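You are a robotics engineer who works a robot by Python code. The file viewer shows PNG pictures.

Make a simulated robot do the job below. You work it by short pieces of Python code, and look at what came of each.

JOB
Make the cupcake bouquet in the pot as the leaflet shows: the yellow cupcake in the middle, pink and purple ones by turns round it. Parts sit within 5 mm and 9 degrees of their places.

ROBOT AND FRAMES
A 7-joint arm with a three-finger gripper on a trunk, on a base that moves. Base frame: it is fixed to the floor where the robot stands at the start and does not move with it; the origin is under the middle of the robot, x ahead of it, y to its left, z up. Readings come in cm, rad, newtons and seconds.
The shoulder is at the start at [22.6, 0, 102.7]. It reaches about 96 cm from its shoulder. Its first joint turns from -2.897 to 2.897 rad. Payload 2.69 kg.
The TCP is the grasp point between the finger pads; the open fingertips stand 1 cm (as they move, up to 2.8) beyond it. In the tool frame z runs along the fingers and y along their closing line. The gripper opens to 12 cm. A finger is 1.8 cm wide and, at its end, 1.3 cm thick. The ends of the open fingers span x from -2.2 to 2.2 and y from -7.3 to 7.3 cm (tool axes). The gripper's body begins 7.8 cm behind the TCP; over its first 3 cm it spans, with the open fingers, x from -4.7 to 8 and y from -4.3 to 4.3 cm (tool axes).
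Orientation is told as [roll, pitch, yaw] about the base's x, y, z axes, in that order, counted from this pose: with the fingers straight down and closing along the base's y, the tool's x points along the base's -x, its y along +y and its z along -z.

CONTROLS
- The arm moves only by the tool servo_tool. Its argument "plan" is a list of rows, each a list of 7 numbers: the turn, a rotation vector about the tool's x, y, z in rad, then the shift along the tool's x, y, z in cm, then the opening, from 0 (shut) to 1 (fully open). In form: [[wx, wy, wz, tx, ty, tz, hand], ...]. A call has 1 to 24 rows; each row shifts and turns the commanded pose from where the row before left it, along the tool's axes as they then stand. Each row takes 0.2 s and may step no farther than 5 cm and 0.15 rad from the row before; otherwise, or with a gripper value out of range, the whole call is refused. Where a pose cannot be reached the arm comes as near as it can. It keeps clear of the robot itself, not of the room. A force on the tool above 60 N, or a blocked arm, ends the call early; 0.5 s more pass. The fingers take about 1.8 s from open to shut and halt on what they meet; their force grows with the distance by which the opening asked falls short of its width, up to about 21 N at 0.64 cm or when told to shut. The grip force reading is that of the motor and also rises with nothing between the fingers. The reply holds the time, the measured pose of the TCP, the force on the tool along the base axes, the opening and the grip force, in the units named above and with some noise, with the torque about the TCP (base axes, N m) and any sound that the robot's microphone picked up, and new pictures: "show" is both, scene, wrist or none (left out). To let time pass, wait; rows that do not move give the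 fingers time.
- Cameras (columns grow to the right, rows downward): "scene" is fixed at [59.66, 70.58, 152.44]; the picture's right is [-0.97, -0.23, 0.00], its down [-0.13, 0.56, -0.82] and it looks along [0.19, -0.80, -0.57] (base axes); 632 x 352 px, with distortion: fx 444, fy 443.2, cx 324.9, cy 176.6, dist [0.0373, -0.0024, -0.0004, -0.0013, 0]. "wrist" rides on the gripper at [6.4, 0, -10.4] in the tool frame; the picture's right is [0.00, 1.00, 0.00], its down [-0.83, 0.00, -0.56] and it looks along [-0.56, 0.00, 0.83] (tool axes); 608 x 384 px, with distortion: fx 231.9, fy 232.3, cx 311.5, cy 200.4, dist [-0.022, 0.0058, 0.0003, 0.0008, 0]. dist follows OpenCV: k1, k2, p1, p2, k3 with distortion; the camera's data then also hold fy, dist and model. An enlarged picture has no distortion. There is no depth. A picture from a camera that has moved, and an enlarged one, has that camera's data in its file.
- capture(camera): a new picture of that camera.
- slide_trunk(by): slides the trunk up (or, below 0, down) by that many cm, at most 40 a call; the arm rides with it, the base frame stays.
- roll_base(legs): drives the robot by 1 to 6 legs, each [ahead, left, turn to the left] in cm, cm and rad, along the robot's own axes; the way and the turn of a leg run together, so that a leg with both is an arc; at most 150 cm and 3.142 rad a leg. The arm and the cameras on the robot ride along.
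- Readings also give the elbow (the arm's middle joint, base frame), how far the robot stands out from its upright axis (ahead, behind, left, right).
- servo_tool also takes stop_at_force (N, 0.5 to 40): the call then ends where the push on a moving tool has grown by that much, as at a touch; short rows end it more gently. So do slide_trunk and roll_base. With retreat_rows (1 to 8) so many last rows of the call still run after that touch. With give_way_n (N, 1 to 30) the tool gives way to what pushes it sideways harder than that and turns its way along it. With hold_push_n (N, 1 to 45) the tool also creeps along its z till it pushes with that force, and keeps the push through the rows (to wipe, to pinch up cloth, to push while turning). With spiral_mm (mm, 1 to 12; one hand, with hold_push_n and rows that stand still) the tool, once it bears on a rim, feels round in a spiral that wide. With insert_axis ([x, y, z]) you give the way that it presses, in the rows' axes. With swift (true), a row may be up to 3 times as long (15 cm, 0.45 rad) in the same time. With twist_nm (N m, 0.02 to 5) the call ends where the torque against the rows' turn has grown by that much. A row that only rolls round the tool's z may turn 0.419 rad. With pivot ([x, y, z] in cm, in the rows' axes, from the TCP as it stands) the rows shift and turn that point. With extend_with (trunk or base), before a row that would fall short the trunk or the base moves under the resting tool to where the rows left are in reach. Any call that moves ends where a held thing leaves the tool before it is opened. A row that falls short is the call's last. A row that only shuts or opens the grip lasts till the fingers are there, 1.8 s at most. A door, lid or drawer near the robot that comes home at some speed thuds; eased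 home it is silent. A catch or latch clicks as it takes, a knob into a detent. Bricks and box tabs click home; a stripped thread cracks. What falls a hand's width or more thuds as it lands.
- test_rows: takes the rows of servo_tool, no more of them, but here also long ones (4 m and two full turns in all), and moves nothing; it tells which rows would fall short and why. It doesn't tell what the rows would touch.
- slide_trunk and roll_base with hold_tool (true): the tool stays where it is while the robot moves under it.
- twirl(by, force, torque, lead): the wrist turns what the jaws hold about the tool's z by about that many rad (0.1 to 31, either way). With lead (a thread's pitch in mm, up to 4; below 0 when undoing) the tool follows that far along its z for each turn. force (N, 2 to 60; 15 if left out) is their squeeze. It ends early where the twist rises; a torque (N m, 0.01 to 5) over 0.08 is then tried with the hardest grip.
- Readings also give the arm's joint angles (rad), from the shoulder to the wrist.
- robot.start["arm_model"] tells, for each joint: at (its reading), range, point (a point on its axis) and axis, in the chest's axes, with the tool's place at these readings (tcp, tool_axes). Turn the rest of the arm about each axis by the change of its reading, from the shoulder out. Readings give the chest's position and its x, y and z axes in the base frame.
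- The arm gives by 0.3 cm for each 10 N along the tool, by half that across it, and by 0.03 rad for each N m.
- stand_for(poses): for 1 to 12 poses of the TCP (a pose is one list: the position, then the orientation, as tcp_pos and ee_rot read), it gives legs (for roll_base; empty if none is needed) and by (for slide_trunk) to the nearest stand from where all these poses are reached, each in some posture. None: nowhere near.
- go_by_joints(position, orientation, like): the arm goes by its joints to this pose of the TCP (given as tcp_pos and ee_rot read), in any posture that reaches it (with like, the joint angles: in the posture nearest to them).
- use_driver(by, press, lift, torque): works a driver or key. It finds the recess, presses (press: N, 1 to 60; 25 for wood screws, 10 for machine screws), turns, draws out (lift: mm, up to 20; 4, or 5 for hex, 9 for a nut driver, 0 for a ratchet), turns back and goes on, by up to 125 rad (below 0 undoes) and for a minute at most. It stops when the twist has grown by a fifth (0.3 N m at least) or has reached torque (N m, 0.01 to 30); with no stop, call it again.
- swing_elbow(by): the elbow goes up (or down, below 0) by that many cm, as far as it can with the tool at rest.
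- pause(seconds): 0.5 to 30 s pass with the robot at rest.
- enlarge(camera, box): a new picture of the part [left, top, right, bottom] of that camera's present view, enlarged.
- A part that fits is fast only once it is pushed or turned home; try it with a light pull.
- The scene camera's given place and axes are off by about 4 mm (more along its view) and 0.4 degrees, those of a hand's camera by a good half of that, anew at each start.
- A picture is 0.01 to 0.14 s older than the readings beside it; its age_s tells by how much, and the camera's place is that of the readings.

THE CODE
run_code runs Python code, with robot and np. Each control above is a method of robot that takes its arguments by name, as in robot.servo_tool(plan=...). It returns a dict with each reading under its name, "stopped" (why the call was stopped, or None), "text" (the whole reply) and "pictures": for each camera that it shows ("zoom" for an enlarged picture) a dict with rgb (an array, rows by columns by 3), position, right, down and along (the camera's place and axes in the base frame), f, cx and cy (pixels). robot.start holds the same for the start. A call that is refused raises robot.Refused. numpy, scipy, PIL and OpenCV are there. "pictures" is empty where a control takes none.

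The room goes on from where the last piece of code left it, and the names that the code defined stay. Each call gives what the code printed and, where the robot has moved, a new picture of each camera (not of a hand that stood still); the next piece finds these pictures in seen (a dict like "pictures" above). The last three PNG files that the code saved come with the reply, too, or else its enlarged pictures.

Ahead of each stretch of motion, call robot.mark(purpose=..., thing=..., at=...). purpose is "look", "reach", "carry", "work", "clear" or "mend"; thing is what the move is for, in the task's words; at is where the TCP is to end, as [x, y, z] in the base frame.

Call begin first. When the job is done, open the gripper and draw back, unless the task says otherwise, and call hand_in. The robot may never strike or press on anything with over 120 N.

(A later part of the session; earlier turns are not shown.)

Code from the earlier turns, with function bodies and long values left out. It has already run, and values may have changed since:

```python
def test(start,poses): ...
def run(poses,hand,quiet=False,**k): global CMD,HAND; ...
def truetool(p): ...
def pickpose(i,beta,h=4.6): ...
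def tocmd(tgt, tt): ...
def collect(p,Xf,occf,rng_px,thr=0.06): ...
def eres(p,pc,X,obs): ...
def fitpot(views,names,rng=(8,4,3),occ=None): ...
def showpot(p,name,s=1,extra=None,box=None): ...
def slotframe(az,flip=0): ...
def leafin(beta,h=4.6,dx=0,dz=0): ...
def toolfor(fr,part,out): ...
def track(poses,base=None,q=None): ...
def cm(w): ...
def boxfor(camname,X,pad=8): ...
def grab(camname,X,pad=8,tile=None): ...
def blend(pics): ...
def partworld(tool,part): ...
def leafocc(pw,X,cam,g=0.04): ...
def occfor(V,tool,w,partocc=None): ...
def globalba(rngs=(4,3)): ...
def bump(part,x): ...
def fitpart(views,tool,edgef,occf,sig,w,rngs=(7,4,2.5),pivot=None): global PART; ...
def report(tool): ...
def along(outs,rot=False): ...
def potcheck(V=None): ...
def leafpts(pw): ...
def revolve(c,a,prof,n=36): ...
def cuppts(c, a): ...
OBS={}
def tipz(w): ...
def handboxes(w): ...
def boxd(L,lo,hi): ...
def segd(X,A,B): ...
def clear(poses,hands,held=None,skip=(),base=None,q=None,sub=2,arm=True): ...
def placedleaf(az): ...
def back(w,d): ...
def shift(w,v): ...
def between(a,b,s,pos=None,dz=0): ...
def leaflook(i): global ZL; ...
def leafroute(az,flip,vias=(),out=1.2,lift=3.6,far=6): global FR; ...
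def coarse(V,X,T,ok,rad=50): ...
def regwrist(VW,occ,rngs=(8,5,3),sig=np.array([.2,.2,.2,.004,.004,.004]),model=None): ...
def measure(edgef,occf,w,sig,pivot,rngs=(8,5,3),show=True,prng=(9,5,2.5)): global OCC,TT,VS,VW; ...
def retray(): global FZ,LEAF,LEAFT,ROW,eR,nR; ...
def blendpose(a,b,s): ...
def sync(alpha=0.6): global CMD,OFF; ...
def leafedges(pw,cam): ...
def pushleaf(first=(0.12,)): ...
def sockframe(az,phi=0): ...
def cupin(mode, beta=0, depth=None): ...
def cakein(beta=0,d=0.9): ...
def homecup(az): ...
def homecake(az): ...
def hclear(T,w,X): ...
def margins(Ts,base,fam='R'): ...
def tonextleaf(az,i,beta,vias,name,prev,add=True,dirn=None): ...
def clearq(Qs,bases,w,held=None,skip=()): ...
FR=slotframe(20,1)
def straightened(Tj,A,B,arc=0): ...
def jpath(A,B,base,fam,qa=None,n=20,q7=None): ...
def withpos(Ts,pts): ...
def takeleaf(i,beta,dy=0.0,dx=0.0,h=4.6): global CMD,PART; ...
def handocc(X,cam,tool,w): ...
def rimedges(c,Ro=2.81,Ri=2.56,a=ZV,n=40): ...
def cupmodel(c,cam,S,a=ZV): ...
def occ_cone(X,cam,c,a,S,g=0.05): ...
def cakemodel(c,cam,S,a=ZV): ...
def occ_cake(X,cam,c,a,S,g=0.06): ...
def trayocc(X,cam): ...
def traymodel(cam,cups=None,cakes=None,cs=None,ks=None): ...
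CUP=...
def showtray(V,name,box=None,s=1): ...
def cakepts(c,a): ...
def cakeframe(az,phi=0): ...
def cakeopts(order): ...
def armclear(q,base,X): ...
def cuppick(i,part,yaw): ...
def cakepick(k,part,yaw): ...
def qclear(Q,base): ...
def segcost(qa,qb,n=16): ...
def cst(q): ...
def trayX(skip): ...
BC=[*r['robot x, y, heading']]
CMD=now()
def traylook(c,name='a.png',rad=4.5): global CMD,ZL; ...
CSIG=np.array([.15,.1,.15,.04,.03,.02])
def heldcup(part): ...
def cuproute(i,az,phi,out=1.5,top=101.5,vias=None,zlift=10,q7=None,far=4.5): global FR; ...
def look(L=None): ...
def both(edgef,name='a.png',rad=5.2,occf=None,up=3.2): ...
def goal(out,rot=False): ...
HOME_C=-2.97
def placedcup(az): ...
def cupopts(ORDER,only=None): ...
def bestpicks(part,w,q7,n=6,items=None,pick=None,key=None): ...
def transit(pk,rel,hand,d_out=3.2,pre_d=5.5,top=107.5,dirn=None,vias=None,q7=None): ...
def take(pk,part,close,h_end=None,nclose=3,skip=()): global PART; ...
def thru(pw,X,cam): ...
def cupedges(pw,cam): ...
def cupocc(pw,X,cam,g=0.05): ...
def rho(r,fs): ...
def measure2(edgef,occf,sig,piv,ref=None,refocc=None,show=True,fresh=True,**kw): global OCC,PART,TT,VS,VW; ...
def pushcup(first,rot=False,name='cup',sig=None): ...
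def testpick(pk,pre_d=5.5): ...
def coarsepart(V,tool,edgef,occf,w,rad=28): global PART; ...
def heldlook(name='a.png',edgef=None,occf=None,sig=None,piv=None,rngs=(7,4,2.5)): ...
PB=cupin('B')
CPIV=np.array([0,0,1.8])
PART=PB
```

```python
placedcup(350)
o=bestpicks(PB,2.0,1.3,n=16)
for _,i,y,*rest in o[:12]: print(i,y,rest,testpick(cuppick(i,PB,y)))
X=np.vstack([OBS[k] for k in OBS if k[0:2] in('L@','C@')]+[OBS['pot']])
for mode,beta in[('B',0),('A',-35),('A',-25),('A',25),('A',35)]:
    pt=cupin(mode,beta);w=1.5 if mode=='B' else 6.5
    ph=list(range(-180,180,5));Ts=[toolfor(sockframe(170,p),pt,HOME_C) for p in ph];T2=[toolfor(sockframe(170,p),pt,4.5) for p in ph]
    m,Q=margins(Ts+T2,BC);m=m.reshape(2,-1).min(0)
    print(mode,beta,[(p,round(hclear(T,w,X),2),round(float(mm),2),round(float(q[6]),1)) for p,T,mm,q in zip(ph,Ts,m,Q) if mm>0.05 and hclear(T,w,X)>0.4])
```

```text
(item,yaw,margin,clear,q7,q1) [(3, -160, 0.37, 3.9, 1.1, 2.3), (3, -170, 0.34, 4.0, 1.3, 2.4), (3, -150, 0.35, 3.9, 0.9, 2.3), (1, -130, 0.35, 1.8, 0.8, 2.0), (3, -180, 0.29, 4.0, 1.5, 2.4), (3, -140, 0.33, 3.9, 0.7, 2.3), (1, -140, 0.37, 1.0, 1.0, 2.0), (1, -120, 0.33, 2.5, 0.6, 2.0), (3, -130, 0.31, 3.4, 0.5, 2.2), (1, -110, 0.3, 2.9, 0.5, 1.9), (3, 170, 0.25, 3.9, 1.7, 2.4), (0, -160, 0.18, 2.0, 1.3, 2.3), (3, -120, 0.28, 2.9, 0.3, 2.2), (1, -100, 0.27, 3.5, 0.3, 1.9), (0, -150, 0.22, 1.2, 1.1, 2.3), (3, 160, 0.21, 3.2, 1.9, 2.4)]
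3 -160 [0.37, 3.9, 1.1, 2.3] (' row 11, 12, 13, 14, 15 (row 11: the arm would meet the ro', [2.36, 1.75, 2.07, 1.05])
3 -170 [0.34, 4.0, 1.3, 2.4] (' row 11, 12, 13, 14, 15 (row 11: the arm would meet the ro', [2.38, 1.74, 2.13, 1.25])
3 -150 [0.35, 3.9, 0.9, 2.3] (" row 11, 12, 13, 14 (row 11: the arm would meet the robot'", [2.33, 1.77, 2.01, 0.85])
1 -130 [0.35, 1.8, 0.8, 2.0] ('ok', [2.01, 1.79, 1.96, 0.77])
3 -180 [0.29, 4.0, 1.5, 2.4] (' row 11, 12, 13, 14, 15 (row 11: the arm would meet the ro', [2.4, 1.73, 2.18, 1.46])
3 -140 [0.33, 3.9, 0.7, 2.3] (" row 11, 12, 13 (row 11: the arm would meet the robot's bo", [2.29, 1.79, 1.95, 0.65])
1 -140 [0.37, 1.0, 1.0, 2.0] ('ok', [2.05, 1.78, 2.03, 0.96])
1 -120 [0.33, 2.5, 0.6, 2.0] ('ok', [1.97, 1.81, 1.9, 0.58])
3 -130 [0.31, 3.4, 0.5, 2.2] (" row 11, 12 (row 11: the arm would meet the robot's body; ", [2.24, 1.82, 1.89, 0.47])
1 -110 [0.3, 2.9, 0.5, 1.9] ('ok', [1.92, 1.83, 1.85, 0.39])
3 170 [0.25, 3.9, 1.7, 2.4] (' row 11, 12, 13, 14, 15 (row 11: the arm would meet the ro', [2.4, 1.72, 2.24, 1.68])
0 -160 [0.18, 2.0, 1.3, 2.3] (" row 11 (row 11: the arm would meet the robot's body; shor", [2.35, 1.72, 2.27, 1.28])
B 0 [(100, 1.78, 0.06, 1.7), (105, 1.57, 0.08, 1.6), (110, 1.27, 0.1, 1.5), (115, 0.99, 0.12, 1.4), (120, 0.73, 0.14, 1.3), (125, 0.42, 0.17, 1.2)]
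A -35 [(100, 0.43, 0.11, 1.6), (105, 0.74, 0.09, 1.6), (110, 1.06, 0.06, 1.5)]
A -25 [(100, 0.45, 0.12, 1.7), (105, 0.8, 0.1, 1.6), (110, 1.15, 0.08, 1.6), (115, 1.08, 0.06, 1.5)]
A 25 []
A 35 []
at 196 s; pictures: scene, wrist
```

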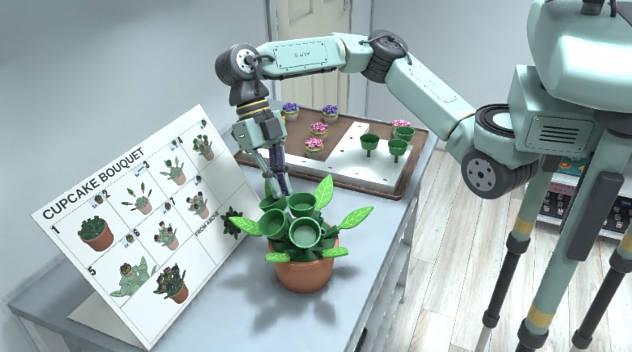

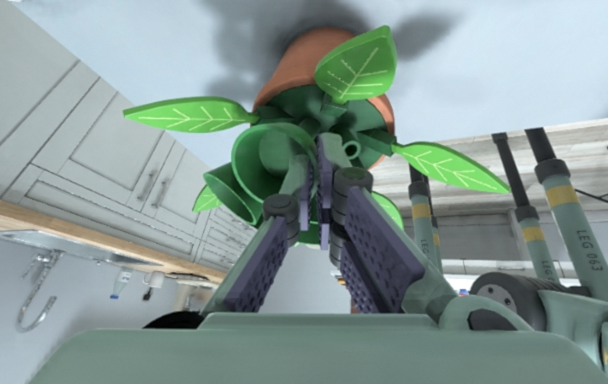

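```python
PB=cupin('B',depth=1.6)
pk=cuppick(1,PB,-130)
go=transit(pk,0.125,0.2)
```

```text
15 every row is in reach
  ik err 0.0 margin 0.18 q end [ 1.95  1.63 -1.14  2.01 -1.14  1.73  0.85] elbow zmin 106.0
  clear {'hand': {('C@350'): (0.58, 0), ('C@None'): (2.04, 0), ('L@320'): (2.82, 0), ('cup3'): (3.74, 16)}, 'part': {}, 'arm': {}}
at 196 s; pictures: scene, wrist
```

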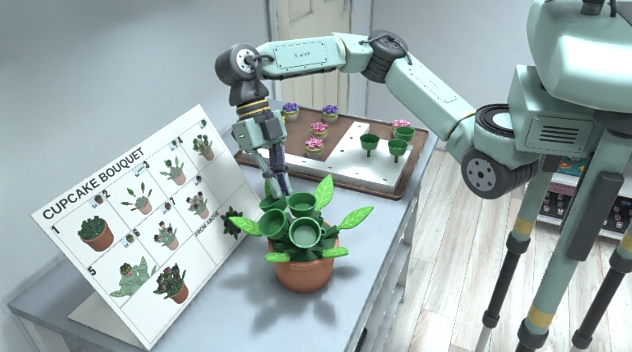

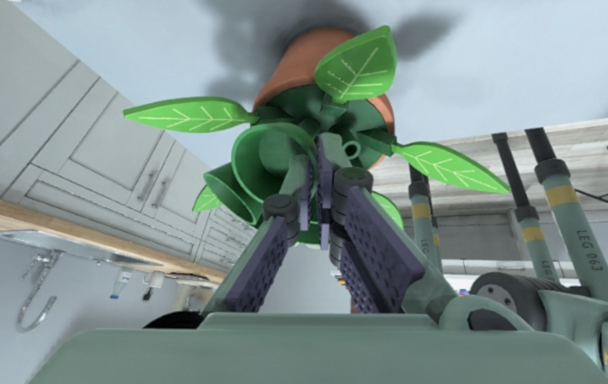

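```python
go('far cup','cup for the near socket')
traylook(CUP[1])
```

```text
at [ 85.853   3.647 104.391] miss [-0.018  0.231  0.167] rot miss mrad [1. 1. 0.] 
stop: None | t 201.2 tcp [68.88, -39.54, 97.04] rot [-0.262, 0.0, 2.448] F [0.4, -0.4, 0.3] M [0.0, 0.0, 0.03] w 2.39 gf 0.1
   q [2.002, 1.717, -1.196, 2.012, -1.079, 1.655, 0.798] elbow [30.35, -43.27, 109.2] base [20.02, -9.73, -0.011] chest [32.56, -9.76, 102.75]
    ["joints allow a turn about the tool's z of: [1.047, -3.84]"]
   at [ 69.082 -39.645  97.035] miss [-0.208 -0.141  0.148] rot miss mrad [-1.  2.  5.] 
wrist reg shift [-2 -3] q 0.2 n 197 med 0.55 e [ 0.046 -0.024  0.045] [-2.8 -0.6  2.3]
true [ 69.036 -39.646  96.993] cmd-true [ 0.253  0.142 -0.106] centre in tool [ 0.144 -2.763  7.47 ]
at 201 s; pictures: scene, wrist, a.png
```

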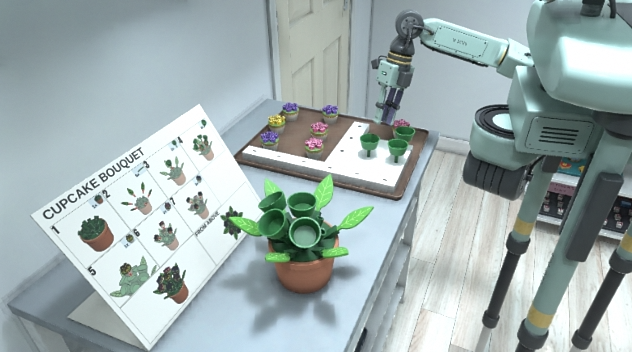

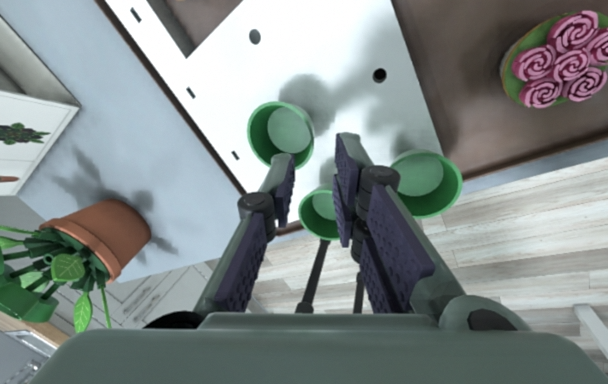

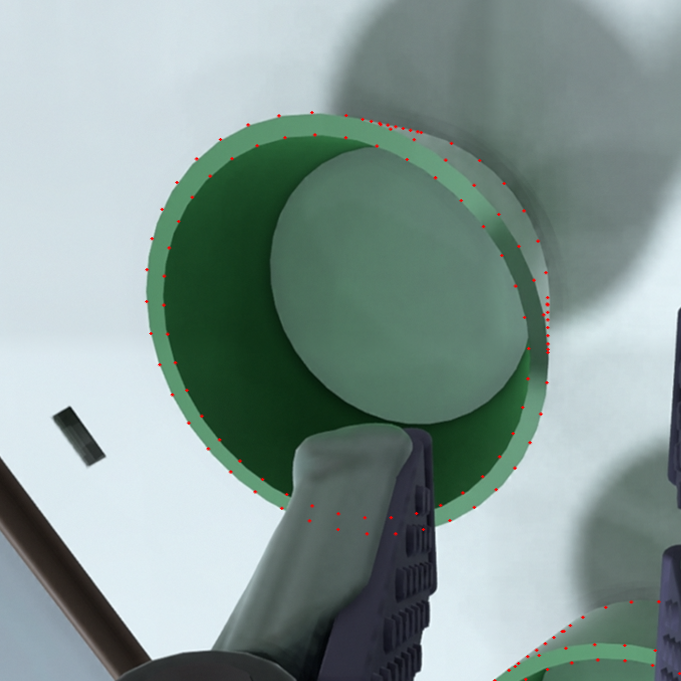

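```python
r=take(pk,PB,0,0.13,skip=['cup1'])
heldlook()
sync();P=cuproute(1,170,117)
print([ (p+R@PART[0]).round(1).tolist() for p,R in P])
```

```text
clear {'hand': {('cup0'): (1.83, 4), ('cup3'): (2.88, 2), ('foam'): (3.73, 4)}, 'part': {}, 'arm': {}}
stop: None | t 203.7 tcp [70.38, -38.29, 91.52] rot [-0.263, -0.001, 2.442] F [-1.1, -1.3, -0.8] M [-0.12, 0.12, 0.02] w 0.36 gf 18.4
   q [1.984, 1.66, -1.3, 2.086, -1.18, 1.564, 0.84] elbow [31.26, -43.99, 106.85] base [20.02, -9.73, -0.011] chest [32.56, -9.77, 102.75]
    ['mean force: [-0.74, -0.69, 0.01]', "joints allow a turn about the tool's z of: [1.571, -3.84]"]
   at [ 70.347 -38.224  91.645] miss [0.131 0.175 0.066] rot miss mrad [-2.  1. -1.] 
coarse [-1  8]
part fit n [80] med 0.4 dx [ 0.029  0.007 -0.065] mrad [-3. -4.  1.]
part in tool [-0.069 -0.348  9.56 ] [ 0.004 -0.266 -0.964]
19 every row is in reach
  ik err 0.18 margin 0.0 q end [ 0.94  2.09 -0.84  2.39 -1.12  1.46  1.32] elbow zmin 109.0
  clear {'hand': {('cup0'): (2.86, 0), ('C@None'): (3.07, 15), ('L@200'): (4.76, 15), ('C@110'): (5.0, 15)}, 'part': {('pot'): (1.62, 15), ('foam'): (1.96, 0), ('C@110'): (2.84, 15), ('C@None'): (3.01, 15)}, 'arm': {}}
[[72.1, -36.1, 82.9], [72.1, -36.1, 83.9], [72.1, -36.1, 85.1], [72.1, -36.1, 86.6], [72.1, -36.1, 89.4], [72.1, -33.8, 92.4], [72.1, -30.6, 94.5], [72.2, -27.2, 96.1], [72.2, -23.6, 97.6], [72.2, -19.9, 98.9], [72.2, -16.1, 99.9], [72.3, -12.3, 100.8], [72.3, -8.3, 101.3], [72.4, -4.2, 101.5], [72.4, -0.0, 101.3], [72.4, 4.2, 100.5], [72.5, 8.4, 99.7], [73.1, 9.4, 97.7], [73.9, 9.2, 96.5]]
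at 204 s; pictures: scene, wrist, a.png
```

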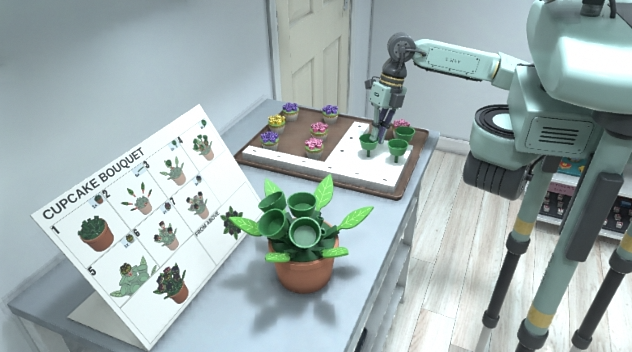

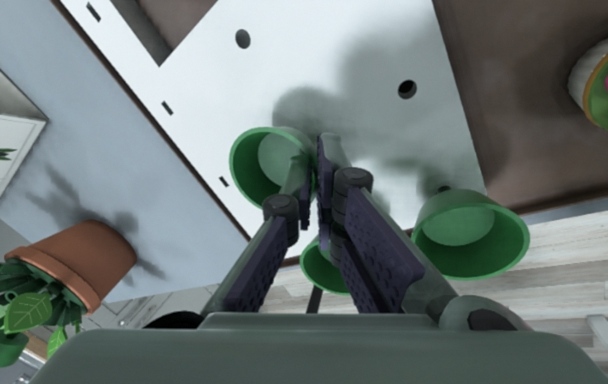

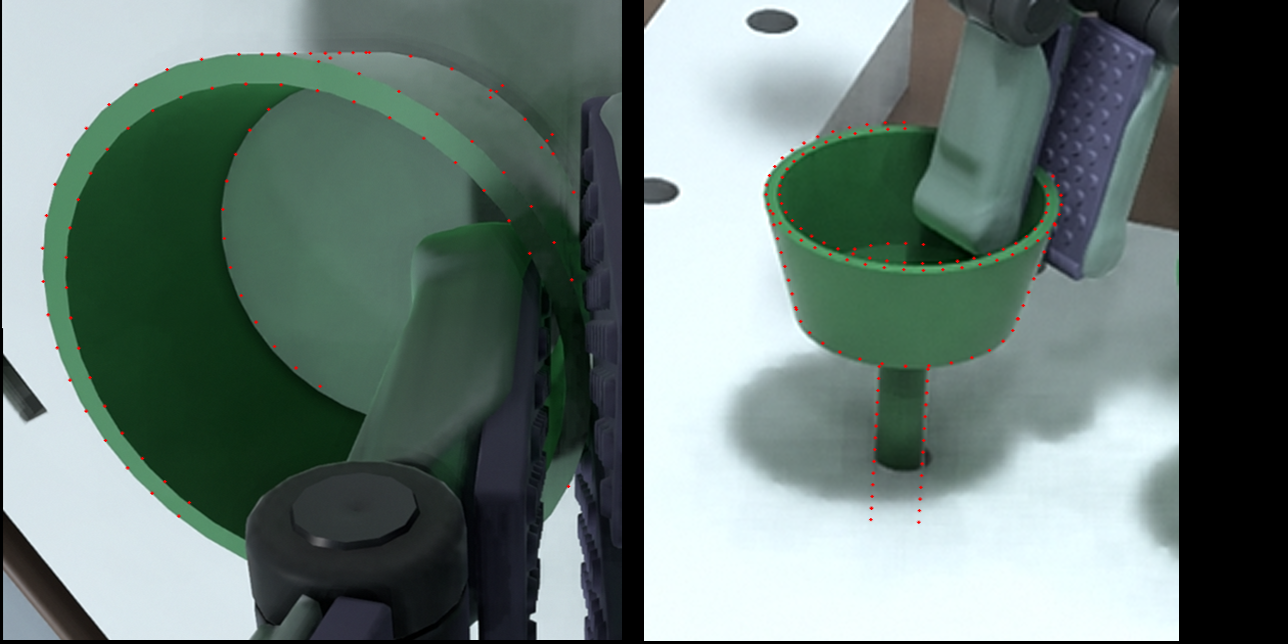

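```python
print([j['range'] for j in robot.start['arm_model']['joints']] if 'joints' in robot.start['arm_model'] else robot.start['arm_model'])
tr=track(P+[toolfor(FR,PART,HOME_C)]);print(tr[:,:9].round(2))
print(test(CMD,P+[toolfor(FR,PART,0),toolfor(FR,PART,HOME_C-0.3)]))
```

```text
{'at': [-1.6174, 1.70274, 0.98489, 2.23629, 1.07931, 1.92824, 2.39215], 'range': [[-2.86234, 2.86234], [-1.15192, 2.16421], [-2.56563, 2.56563], [0.03491, 2.56563], [-2.86234, 2.86234], [-2.00713, 2.00713], [-3.00197, 3.00197]], 'point': [[10.0, 0.0, 10.0], [10.0, 0.0, 0.0], [9.5, 10.69, 1.42], [11.28, 35.53, 6.67], [20.88, 30.85, 12.26], [37.67, 15.23, 20.83], [37.67, 15.23, 13.83]], 'axis': [[0.0, 0.0, -1.0], [0.9989, 0.0466, 0.0], [-0.0462, 0.9902, 0.1316], [0.5473, 0.1354, -0.8259], [0.6859, -0.6381, 0.3499], [0.6811, 0.7321, 0.0], [0.0, 0.0, -1.0]], 'slides': [False, False, False, False, False, False, False], 'tcp': [37.67, 15.23, -2.71], 'tool_axes': [[-1.0, -0.0001, 0.0], [-0.0001, 1.0, 0.0], [0.0, 0.0, -1.0]]}
[[ 1.98  1.67 -1.29  2.08 -1.17  1.57  0.84  0.    0.44]
 [ 1.98  1.68 -1.28  2.07 -1.15  1.58  0.84  0.    0.43]
 [ 1.98  1.7  -1.25  2.06 -1.13  1.59  0.84  0.    0.41]
 [ 1.97  1.71 -1.23  2.04 -1.1   1.61  0.84  0.    0.4 ]
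 [ 1.96  1.75 -1.18  2.   -1.05  1.64  0.84  0.    0.36]
 [ 1.94  1.8  -1.11  2.02 -1.    1.67  0.84  0.    0.33]
 [ 1.91  1.84 -1.04  2.06 -0.96  1.69  0.85  0.    0.32]
 [ 1.87  1.88 -0.97  2.11 -0.91  1.69  0.87  0.    0.29]
 [ 1.82  1.91 -0.91  2.15 -0.88  1.68  0.9   0.    0.25]
 [ 1.77  1.95 -0.84  2.18 -0.84  1.67  0.94  0.    0.21]
 [ 1.7   1.99 -0.78  2.21 -0.81  1.65  0.98  0.    0.17]
 [ 1.63  2.03 -0.73  2.23 -0.8   1.63  1.02  0.    0.13]
 [ 1.54  2.07 -0.7   2.25 -0.79  1.6   1.06  0.    0.09]
 [ 1.44  2.11 -0.67  2.27 -0.81  1.56  1.11  0.    0.05]
 [ 1.32  2.15 -0.67  2.29 -0.84  1.52  1.15  0.    0.02]
 [ 1.19  2.16 -0.7   2.32 -0.9   1.48  1.21  0.09  0.  ]
 [ 1.03  2.16 -0.74  2.34 -0.99  1.46  1.27  0.18  0.  ]
 [ 0.97  2.14 -0.8   2.38 -1.07  1.44  1.3   0.    0.03]
 [ 0.94  2.09 -0.84  2.39 -1.12  1.46  1.32  0.    0.07]
 [ 0.92  2.03 -0.97  2.44 -1.25  1.42  1.33  0.    0.13]]
every row is in reach
at 204 s; pictures: scene, wrist
```

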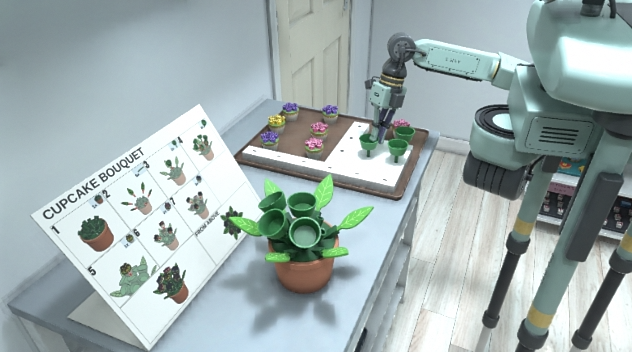

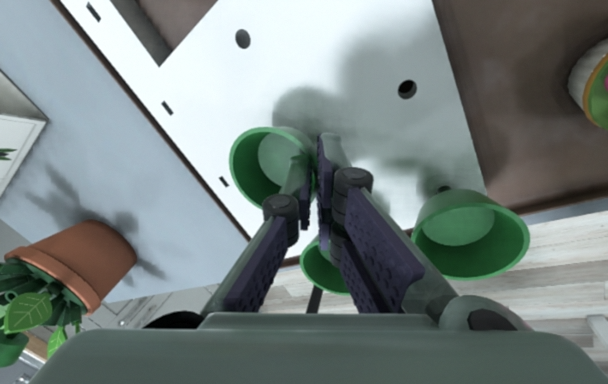

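```python
P=cuproute(1,170,117,top=100,far=4.0)
print(track(P)[:,8].round(2))
robot.mark(purpose='carry',thing='cup to the near socket',at=list(map(float,toolfor(FR,PART,HOME_C)[0])))
```

```text
19 every row is in reach
  ik err 0.09 margin 0.0 q end [ 0.94  2.1  -0.84  2.39 -1.11  1.45  1.31] elbow zmin 109.0
  clear {'hand': {('cup0'): (2.84, 0), ('C@None'): (3.07, 15), ('L@200'): (4.76, 15), ('C@110'): (5.0, 15)}, 'part': {('pot'): (1.62, 15), ('foam'): (1.93, 0), ('C@110'): (2.84, 15), ('C@None'): (3.01, 15)}, 'arm': {}}
[0.44 0.43 0.41 0.4  0.36 0.33 0.32 0.29 0.26 0.23 0.19 0.15 0.11 0.07 0.04 0.01 0.   0.02 0.06]
at 204 s; pictures: scene, wrist
```

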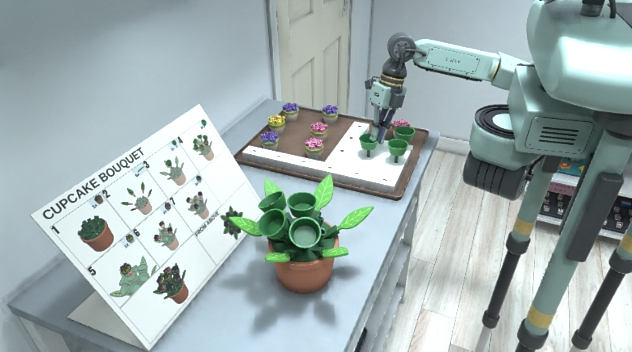

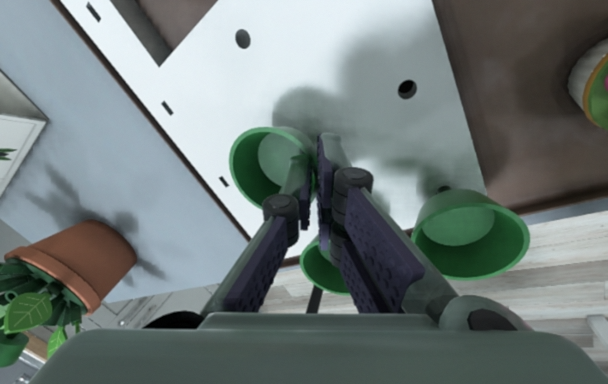

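```python
r=run(P,0)
heldlook(rngs=(12,8,4,2.5))
measure2(cupedges,cupocc,CSIG*0.7,CPIV,rad=6.5)
```

```text
stop: None | t 207.9 tcp [70.24, 7.42, 105.26] rot [-0.031, 0.441, -2.79] F [-0.1, 0.3, 0.4] M [0.01, -0.01, -0.01] w 0.36 gf 18.8
   q [0.806, 1.957, -0.827, 2.398, -1.194, 1.62, 1.398] elbow [66.59, -31.81, 118.61] base [20.03, -9.73, -0.011] chest [32.7, -9.75, 103.04]
    ["joints allow a turn about the tool's z of: [1.571, -4.538]"]
   at [ 70.453   7.302 105.256] miss [0.091 0.047 0.086] rot miss mrad [ 3. -3.  1.] 
coarse [-1  1]
part fit n [87] med 0.35 dx [ 0.013  0.024 -0.027] mrad [12.  5. -0.]
part in tool [-0.028 -0.427  9.523] [-0.    -0.254 -0.967]
n ref 202 part [87, 139] shift [0 5] med 0.32 e [-0.11  0.02 -0.03] [ 0.5  0.4 -0.1] part moved [-0.02 -0.01  0.01]
tip in socket frame [-0.193  0.191  1.656] tilt mrad [ 7. 15. -1.]
at 208 s; pictures: scene, wrist, a.png
```

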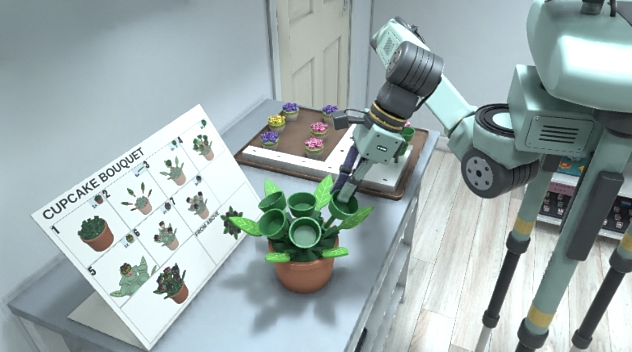

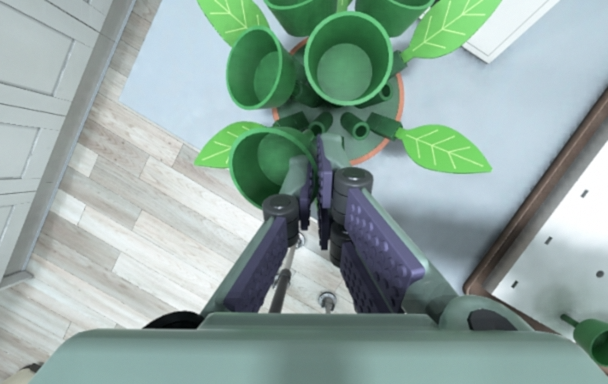

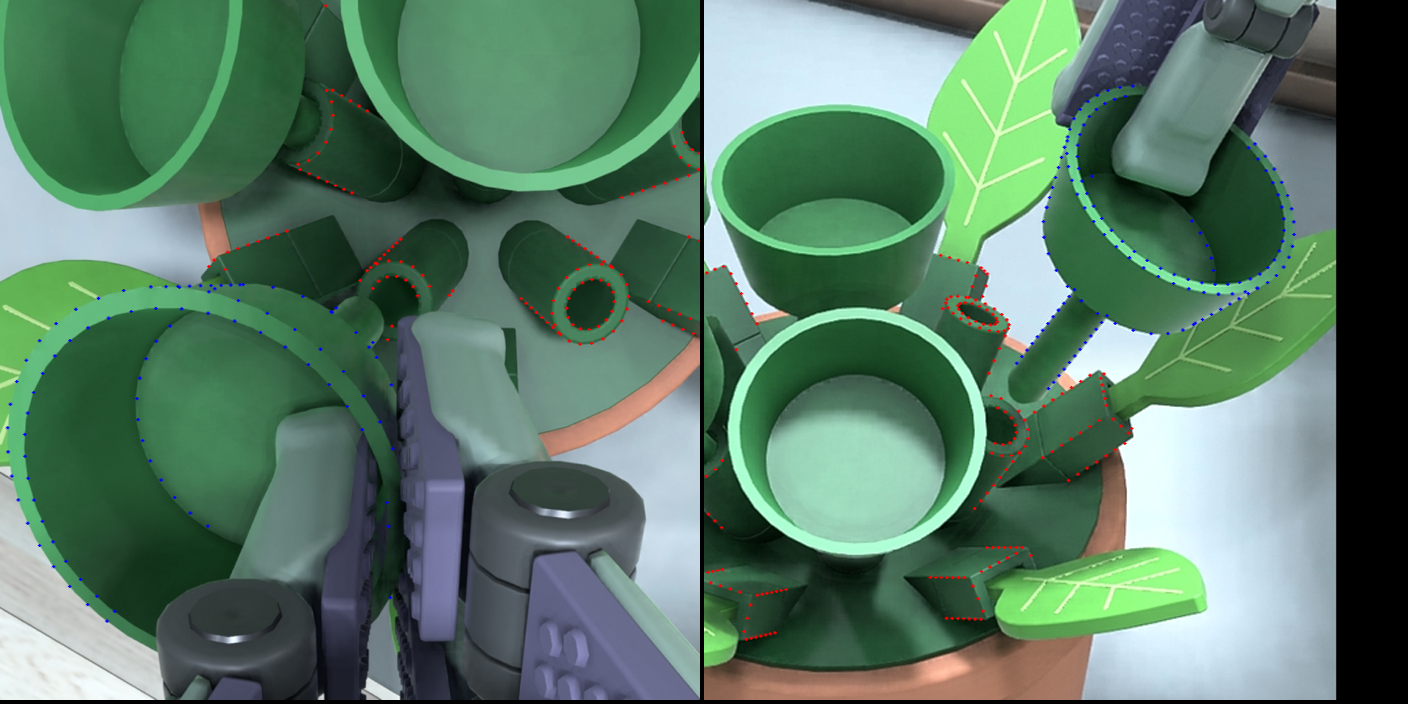

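```python
pushcup((1.2,0.75,0.4),rot=True,name='near cup')
```

```text
stop: stopped in row 16: the force on the tool changed by as much as was asked; the commanded pose now lies on the row's line, as far along as the tool got | t 211.6 tcp [72.42, 6.9, 101.25] rot [-0.015, 0.427, -2.791] F [-0.9, 0.9, -0.2] M [0.01, -0.02, -0.01] w 0.36 gf 18.1
   q [0.82, 1.922, -0.958, 2.436, -1.3, 1.566, 1.379] elbow [66.88, -31.99, 117.27] base [20.03, -9.73, -0.011] chest [32.67, -9.74, 103.05]
    ["joints allow a turn about the tool's z of: [1.571, -4.363]", "stopped in row 16: the force on the tool changed by as much as was asked; the commanded pose now lies on the row's line, as far along as the tool got"]
   at [ 72.457   6.821 101.29 ] miss [-0.11   0.064  0.552] rot miss mrad [-2.  2.  1.] STOPPED stopped in row 16: the force on the tool changed by as much as was asked; the commanded pose now lies on the row's line, as far along as the tool got
F in socket frame [-1.112 -0.57   0.313]
n ref 125 part [87, 115] shift [ 5 10] med 0.31 e [-0.18 -0.09 -0.02] [0.4 3.  1.6] part moved [-0.01 -0.08  0.01]
tip in socket frame [-0.04   0.038 -2.926] tilt mrad [-8.  4.  2.]
pot shift [ 0.007 -0.006] deg 0.03 n 130
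at 212 s; pictures: scene, wrist, a.png
```

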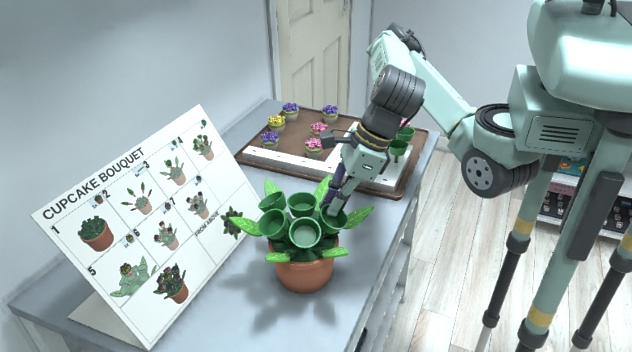

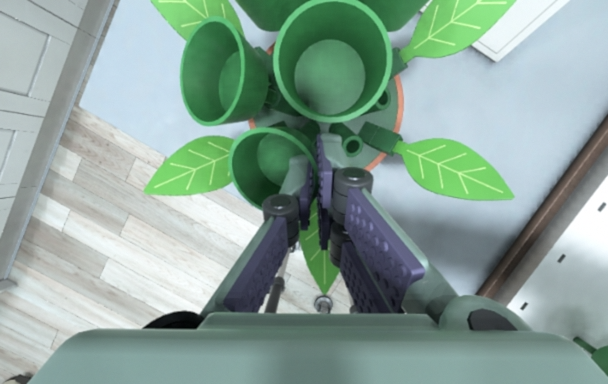

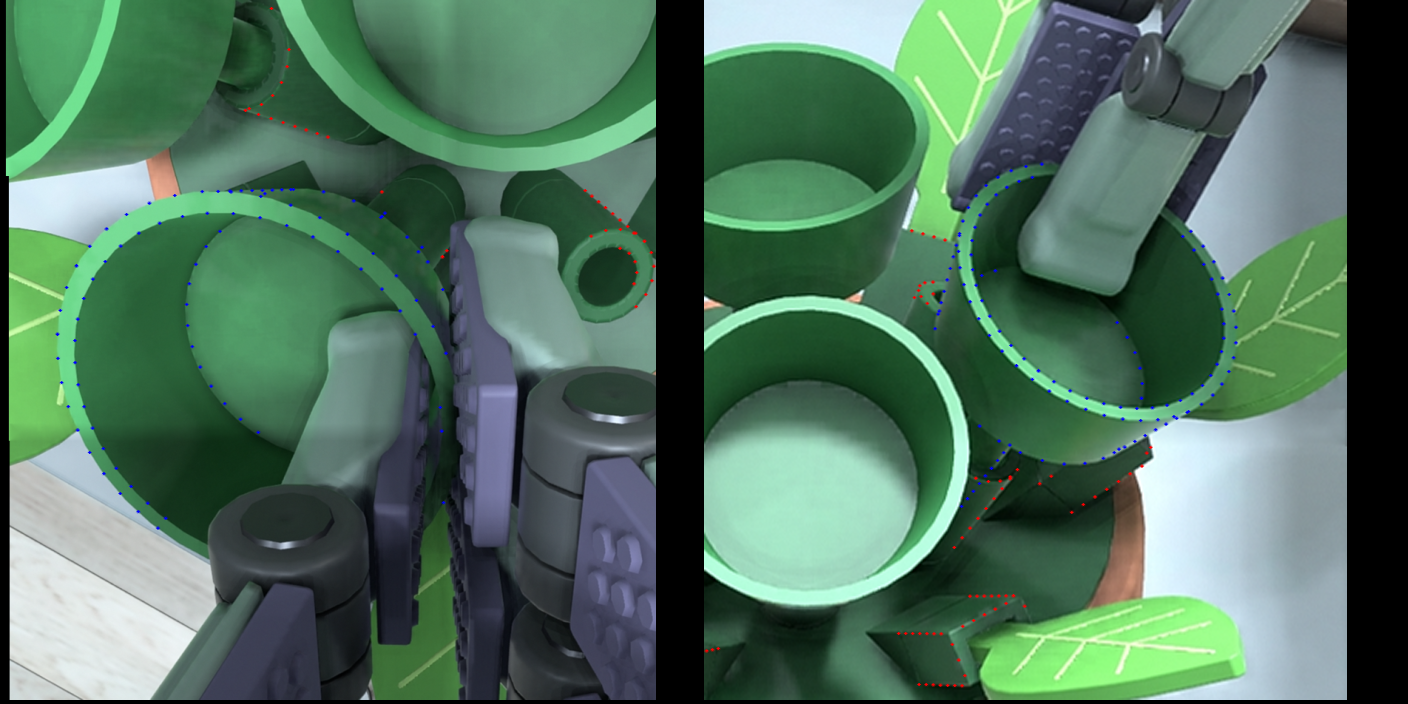

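```python
placedcup(170)
o=bestpicks(PB,2.0,0.3,n=12)
for i,y in[(3,-110),(3,-100),(3,-90),(0,-110),(0,-120),(0,-130),(0,-100),(0,-90)]: print(i,y,testpick(cuppick(i,PB,y)))
pk=cuppick(3,PB,-100)
go=transit(pk,0.125,0.2)
```

```text
(item,yaw,margin,clear,q7,q1) [(3, -140, 0.33, 3.8, 0.7, 2.3), (3, -130, 0.31, 3.4, 0.5, 2.2), (3, -150, 0.35, 3.8, 0.9, 2.3), (3, -120, 0.28, 2.9, 0.3, 2.2), (3, -160, 0.37, 3.8, 1.1, 2.3), (3, -110, 0.26, 2.7, 0.2, 2.2), (3, -170, 0.34, 3.9, 1.3, 2.4), (3, -100, 0.23, 2.8, 0.0, 2.1), (3, -90, 0.21, 3.1, -0.2, 2.1), (3, -180, 0.29, 3.9, 1.5, 2.4), (3, -80, 0.19, 3.2, -0.3, 2.0), (3, 170, 0.25, 3.9, 1.7, 2.4)]
3 -110 ('ok', [2.15, 1.86, 1.79, 0.11])
3 -100 ('ok', [2.1, 1.89, 1.75, -0.06])
3 -90 ('ok', [2.05, 1.91, 1.71, -0.23])
0 -110 ('ok', [2.16, 1.83, 2.02, 0.34])
0 -120 ('ok', [2.21, 1.8, 2.06, 0.51])
0 -130 ('ok', [2.25, 1.78, 2.11, 0.69])
0 -100 ('ok', [2.11, 1.85, 1.97, 0.17])
0 -90 ('ok', [2.06, 1.87, 1.94, 0.01])
17 every row is in reach
  ik err 0.0 margin 0.01 q end [ 2.06  1.7  -1.24  1.81 -1.08  1.86  0.04] elbow zmin 109.0
  clear {'hand': {('C@170'): (0.49, 0), ('C@None'): (0.94, 0), ('C@110'): (3.48, 0), ('L@200'): (3.6, 0)}, 'part': {}, 'arm': {}}
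at 212 s; pictures: scene, wrist
```

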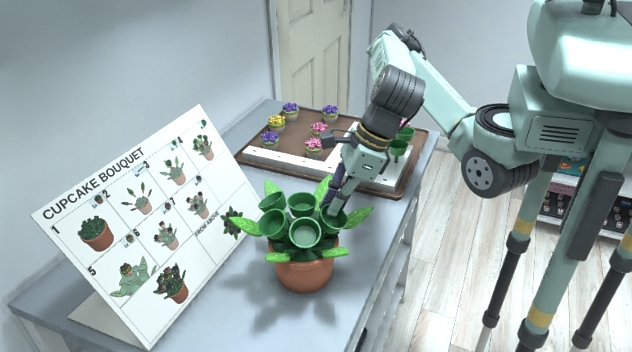

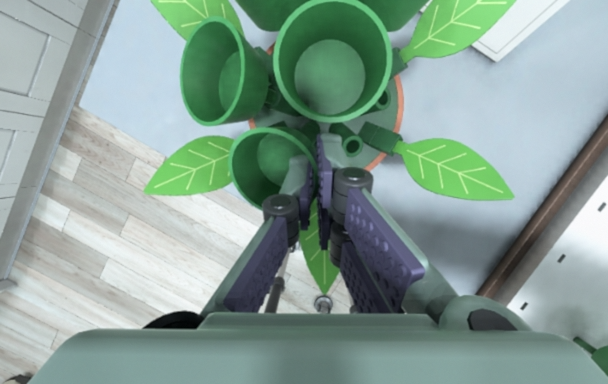

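```python
go('near cup','cup for the near right socket')
traylook(CUP[3])
```

```text
at [ 71.199   6.342 104.39 ] miss [-0.067 -0.15   0.184] rot miss mrad [ 3. -5. -1.] 
stop: None | t 216.7 tcp [61.78, -47.25, 96.7] rot [-0.266, 0.004, 2.963] F [-0.4, 0.2, -0.4] M [-0.03, 0.02, 0.02] w 2.35 gf 0.1
   q [2.094, 1.756, -1.285, 1.813, -1.042, 1.801, 0.005] elbow [27.46, -41.83, 110.62] base [20.02, -9.73, -0.011] chest [32.55, -9.74, 102.79]
    ["joints allow a turn about the tool's z of: [0.0, -2.967]"]
   at [ 62.003 -47.172  96.68 ] miss [-0.196 -0.024 -0.207] rot miss mrad [ 1. -3. -4.] 
wrist reg shift [-11   1] q 0.201 n 206 med 0.34 e [ 0.198 -0.01  -0.012] [ 0.  -1.7 -2. ]
true [ 61.989 -47.343  96.636] cmd-true [0.21  0.196 0.25 ] centre in tool [ 0.138 -2.769  7.133]
at 217 s; pictures: scene, wrist, a.png
```

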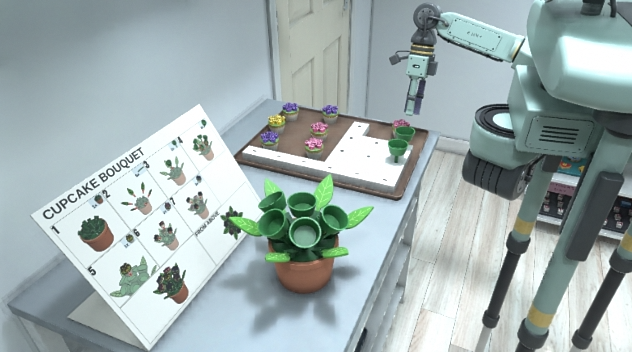

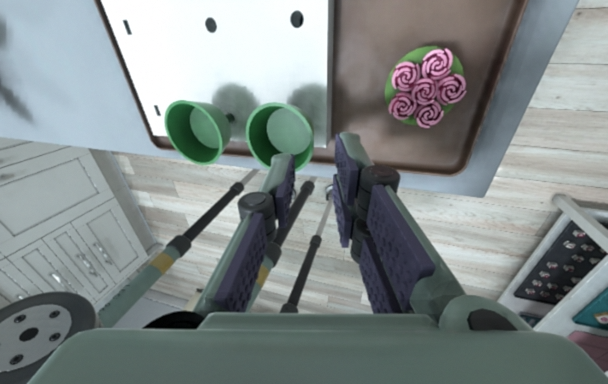

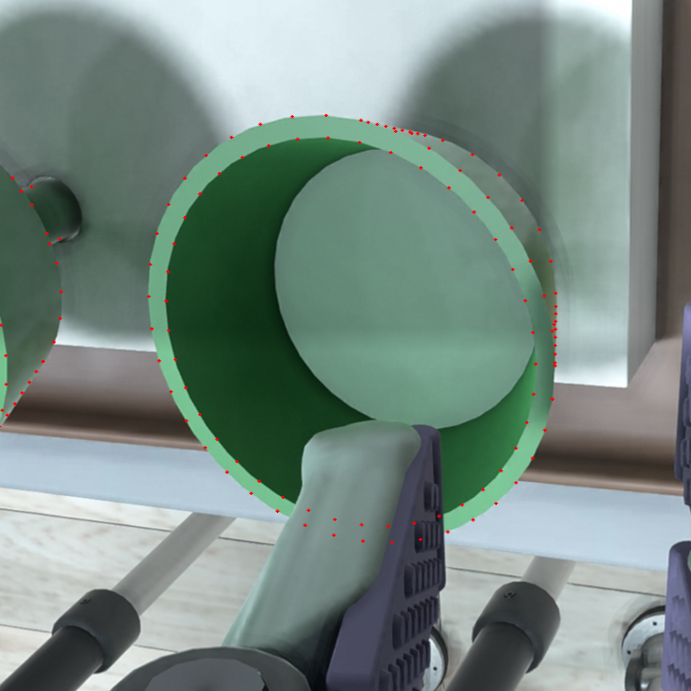

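```python
t=test(CMD,[back(pk,3.2),pk,shift(pk,[0,0,4]),shift(pk,[0,0,8])]);print(t);assert t.startswith('every')
r=take(pk,PB,0,0.13,skip=['cup3'])
heldlook()
sync();P=cuproute(3,230,100,top=99.5)
print([ (p+R@PART[0]).round(1).tolist() for p,R in P])
```

```text
every row is in reach
  clear {'hand': {('K3'): (3.0, 3), ('foam'): (4.01, 3), ('cup0'): (5.38, 2)}, 'part': {}, 'arm': {}}
stop: None | t 218.9 tcp [62.28, -45.49, 91.64] rot [-0.265, 0.002, 2.968] F [-0.7, -0.5, -0.1] M [-0.06, 0.01, 0.06] w 0.36 gf 18.2
   q [2.094, 1.63, -1.316, 1.916, -1.155, 1.775, 0.066] elbow [27.24, -42.32, 106.12] base [20.02, -9.73, -0.011] chest [32.54, -9.72, 103.16]
    ['mean force: [0.36, -0.43, 0.24]', "joints allow a turn about the tool's z of: [0.0, -3.142]"]
   at [ 62.444 -45.649  91.663] miss [-0.006  0.079  0.084] rot miss mrad [-2. -3.  2.] 
coarse [0 5]
part fit n [81] med 0.33 dx [ 0.016  0.008 -0.017] mrad [ 6. -3.  1.]
part in tool [-0.05  -0.41   9.621] [ 0.003 -0.257 -0.967]
19 every row is in reach
  ik err 0.0 margin 0.17 q end [ 1.24  1.86 -1.    2.22 -0.84  1.33  0.01] elbow zmin 109.0
  clear {'hand': {('C@None'): (3.69, 15), ('L@260'): (3.97, 15), ('C@170'): (5.3, 15)}, 'part': {('pot'): (1.58, 15), ('foam'): (1.93, 0), ('L@260'): (2.73, 12), ('C@170'): (2.81, 14)}, 'arm': {}}
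[[62.9, -42.8, 82.9], [62.9, -42.8, 83.9], [62.9, -42.8, 85.1], [62.9, -42.8, 86.5], [62.9, -42.8, 89.3], [63.4, -40.5, 92.4], [64.3, -37.1, 94.3], [65.2, -33.4, 95.7], [66.2, -29.6, 96.8], [67.2, -25.7, 97.8], [68.2, -21.7, 98.5], [69.2, -17.7, 99.1], [70.2, -13.7, 99.4], [71.3, -9.6, 99.5], [72.3, -5.5, 99.5], [73.3, -1.5, 99.4], [74.3, 2.6, 99.3], [75.2, 4.4, 97.8], [75.5, 4.7, 96.5]]
at 219 s; pictures: scene, wrist, a.png
```

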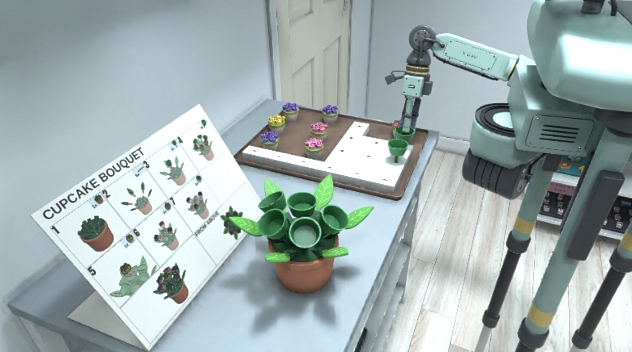

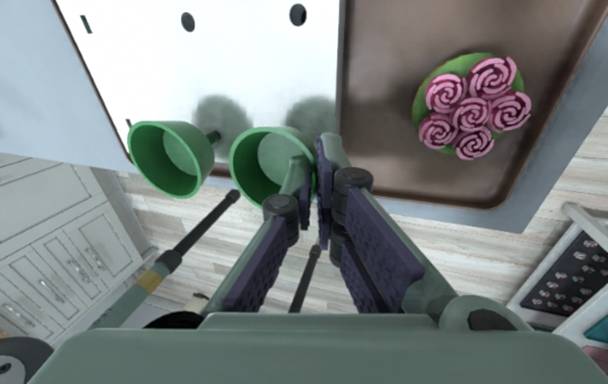

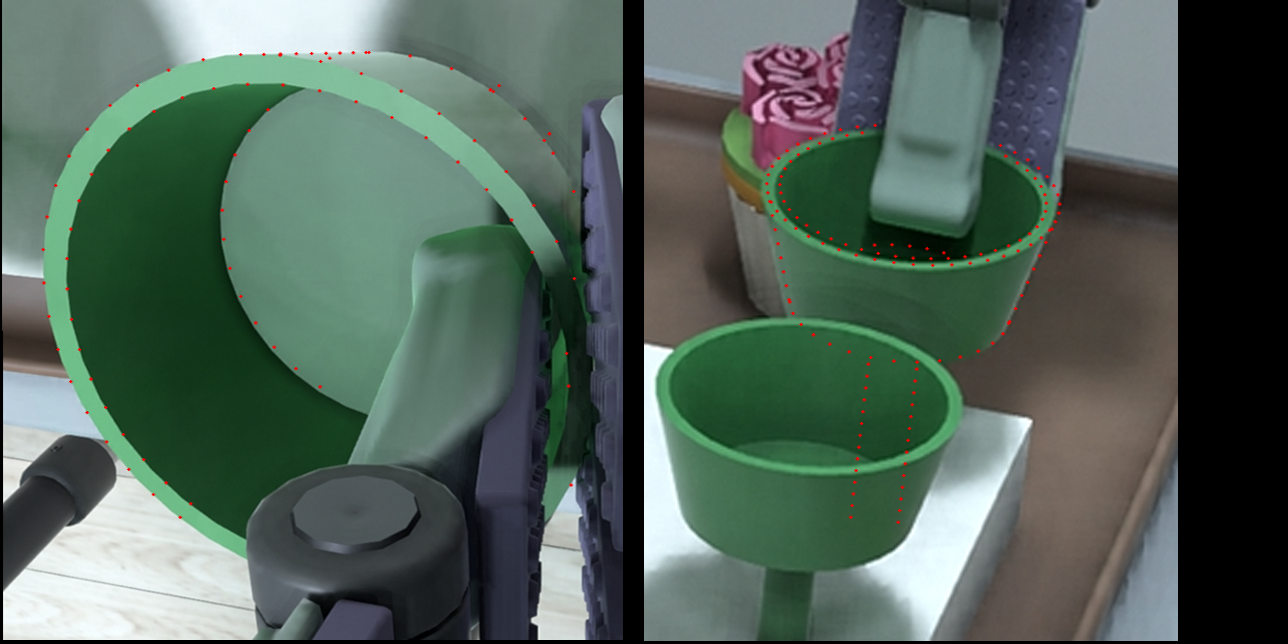

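```python
robot.mark(purpose='carry',thing='cup to the near right socket',at=list(map(float,toolfor(FR,PART,HOME_C)[0])))
r=run(P,0)
heldlook(rngs=(12,8,4,2.5))
measure2(cupedges,cupocc,CSIG*0.7,CPIV,rad=6.5)
```

```text
stop: None | t 223.2 tcp [75.32, -0.08, 104.86] rot [-0.168, 0.485, -2.068] F [-0.2, -0.4, -0.2] M [-0.06, -0.04, 0.0] w 0.36 gf 17.9
   q [1.276, 1.908, -1.026, 2.218, -0.798, 1.279, -0.035] elbow [54.93, -41.21, 116.39] base [20.02, -9.73, -0.011] chest [32.55, -9.82, 102.94]
    ["joints allow a turn about the tool's z of: [0.349, -3.316]"]
   at [ 75.409   0.075 104.956] miss [0.2   0.151 0.108] rot miss mrad [ 0. -1.  1.] 
coarse [-1  0]
part fit n [86] med 0.33 dx [ 0.009  0.016 -0.03 ] mrad [ 2. -5.  1.]
part in tool [-0.08 -0.42  9.59] [ 0.008 -0.255 -0.967]
n ref 155 part [85, 133] shift [-3  4] med 0.39 e [0.06 0.04 0.03] [-0.2  1.  -3.9] part moved [-0.05 -0.05  0.05]
tip in socket frame [0.097 0.12  1.454] tilt mrad [-8.  8.  7.]
at 223 s; pictures: scene, wrist, a.png
```

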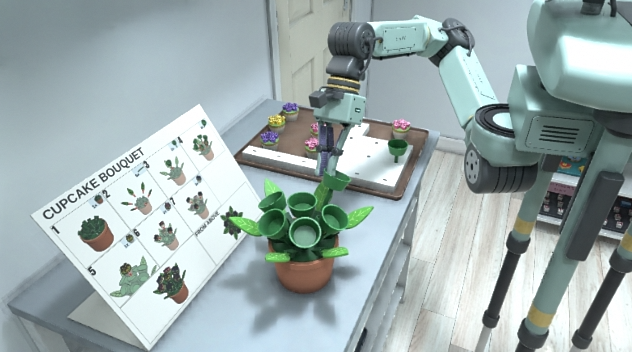

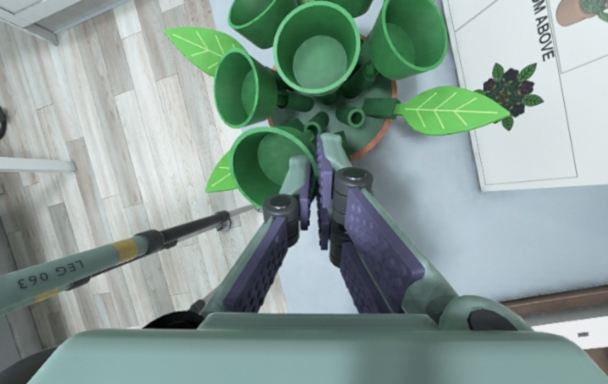

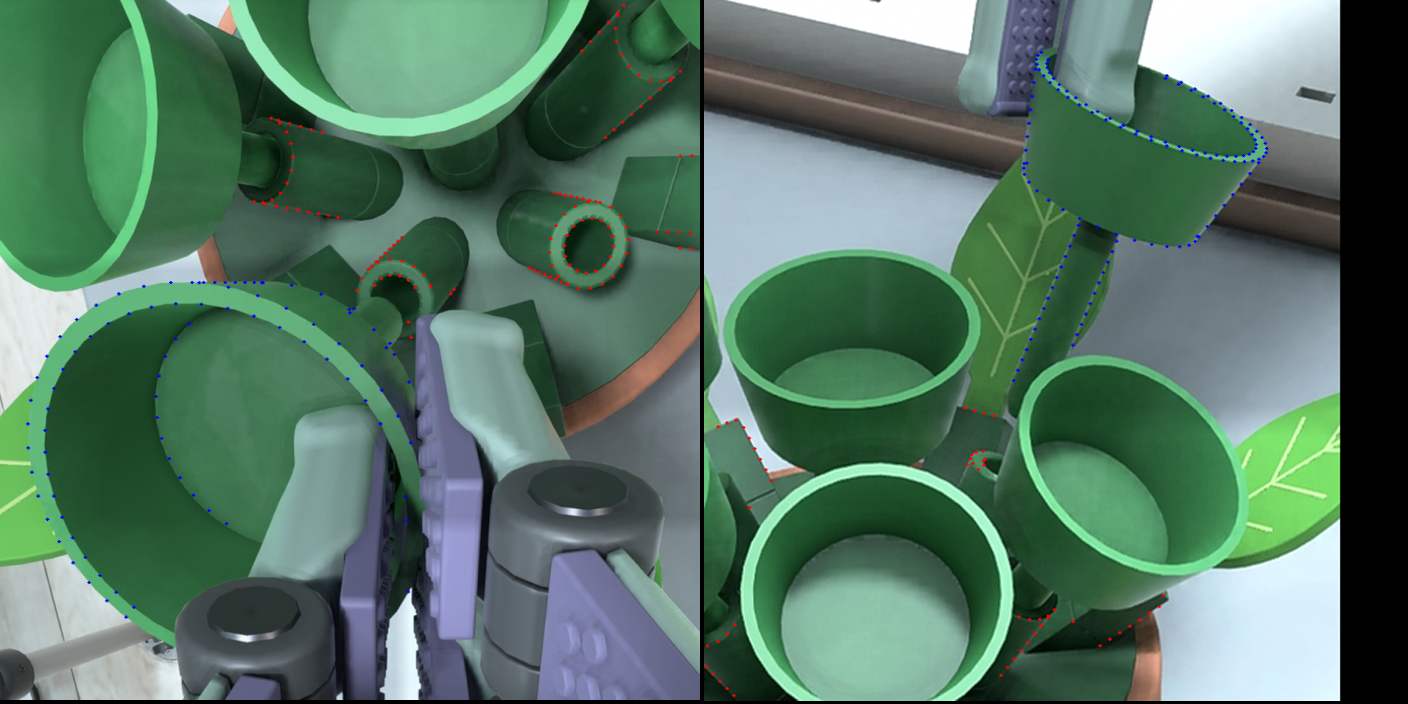

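```python
pushcup((1.1,0.7,0.4),rot=True,name='near right cup')
```

```text
stop: stopped in row 16: the force on the tool changed by as much as was asked; the commanded pose now lies on the row's line, as far along as the tool got | t 226.9 tcp [76.31, 1.48, 100.86] rot [-0.157, 0.495, -2.066] F [0.6, 0.0, 0.6] M [0.03, -0.07, -0.06] w 0.36 gf 18.6
   q [1.241, 1.894, -1.129, 2.272, -0.894, 1.178, -0.012] elbow [56.15, -40.86, 115.85] base [20.02, -9.73, -0.011] chest [32.55, -9.82, 102.94]
    ["joints allow a turn about the tool's z of: [0.524, -3.316]", "stopped in row 16: the force on the tool changed by as much as was asked; the commanded pose now lies on the row's line, as far along as the tool got"]
   at [ 76.299   1.594 100.787] miss [-0.128  0.007  0.271] rot miss mrad [ 2. -1.  2.] STOPPED stopped in row 16: the force on the tool changed by as much as was asked; the commanded pose now lies on the row's line, as far along as the tool got
F in socket frame [0.561 0.532 0.349]
n ref 115 part [83, 85] shift [-12   8] med 0.33 e [ 0.1  -0.01 -0.13] [-0.7  2.3  0.4] part moved [ 0.04  0.07 -0.05]
tip in socket frame [-0.003  0.002 -2.945] tilt mrad [  3. -11.   3.]
pot shift [ 0.006 -0.009] deg 0.05 n 126
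at 227 s; pictures: scene, wrist, a.png
```

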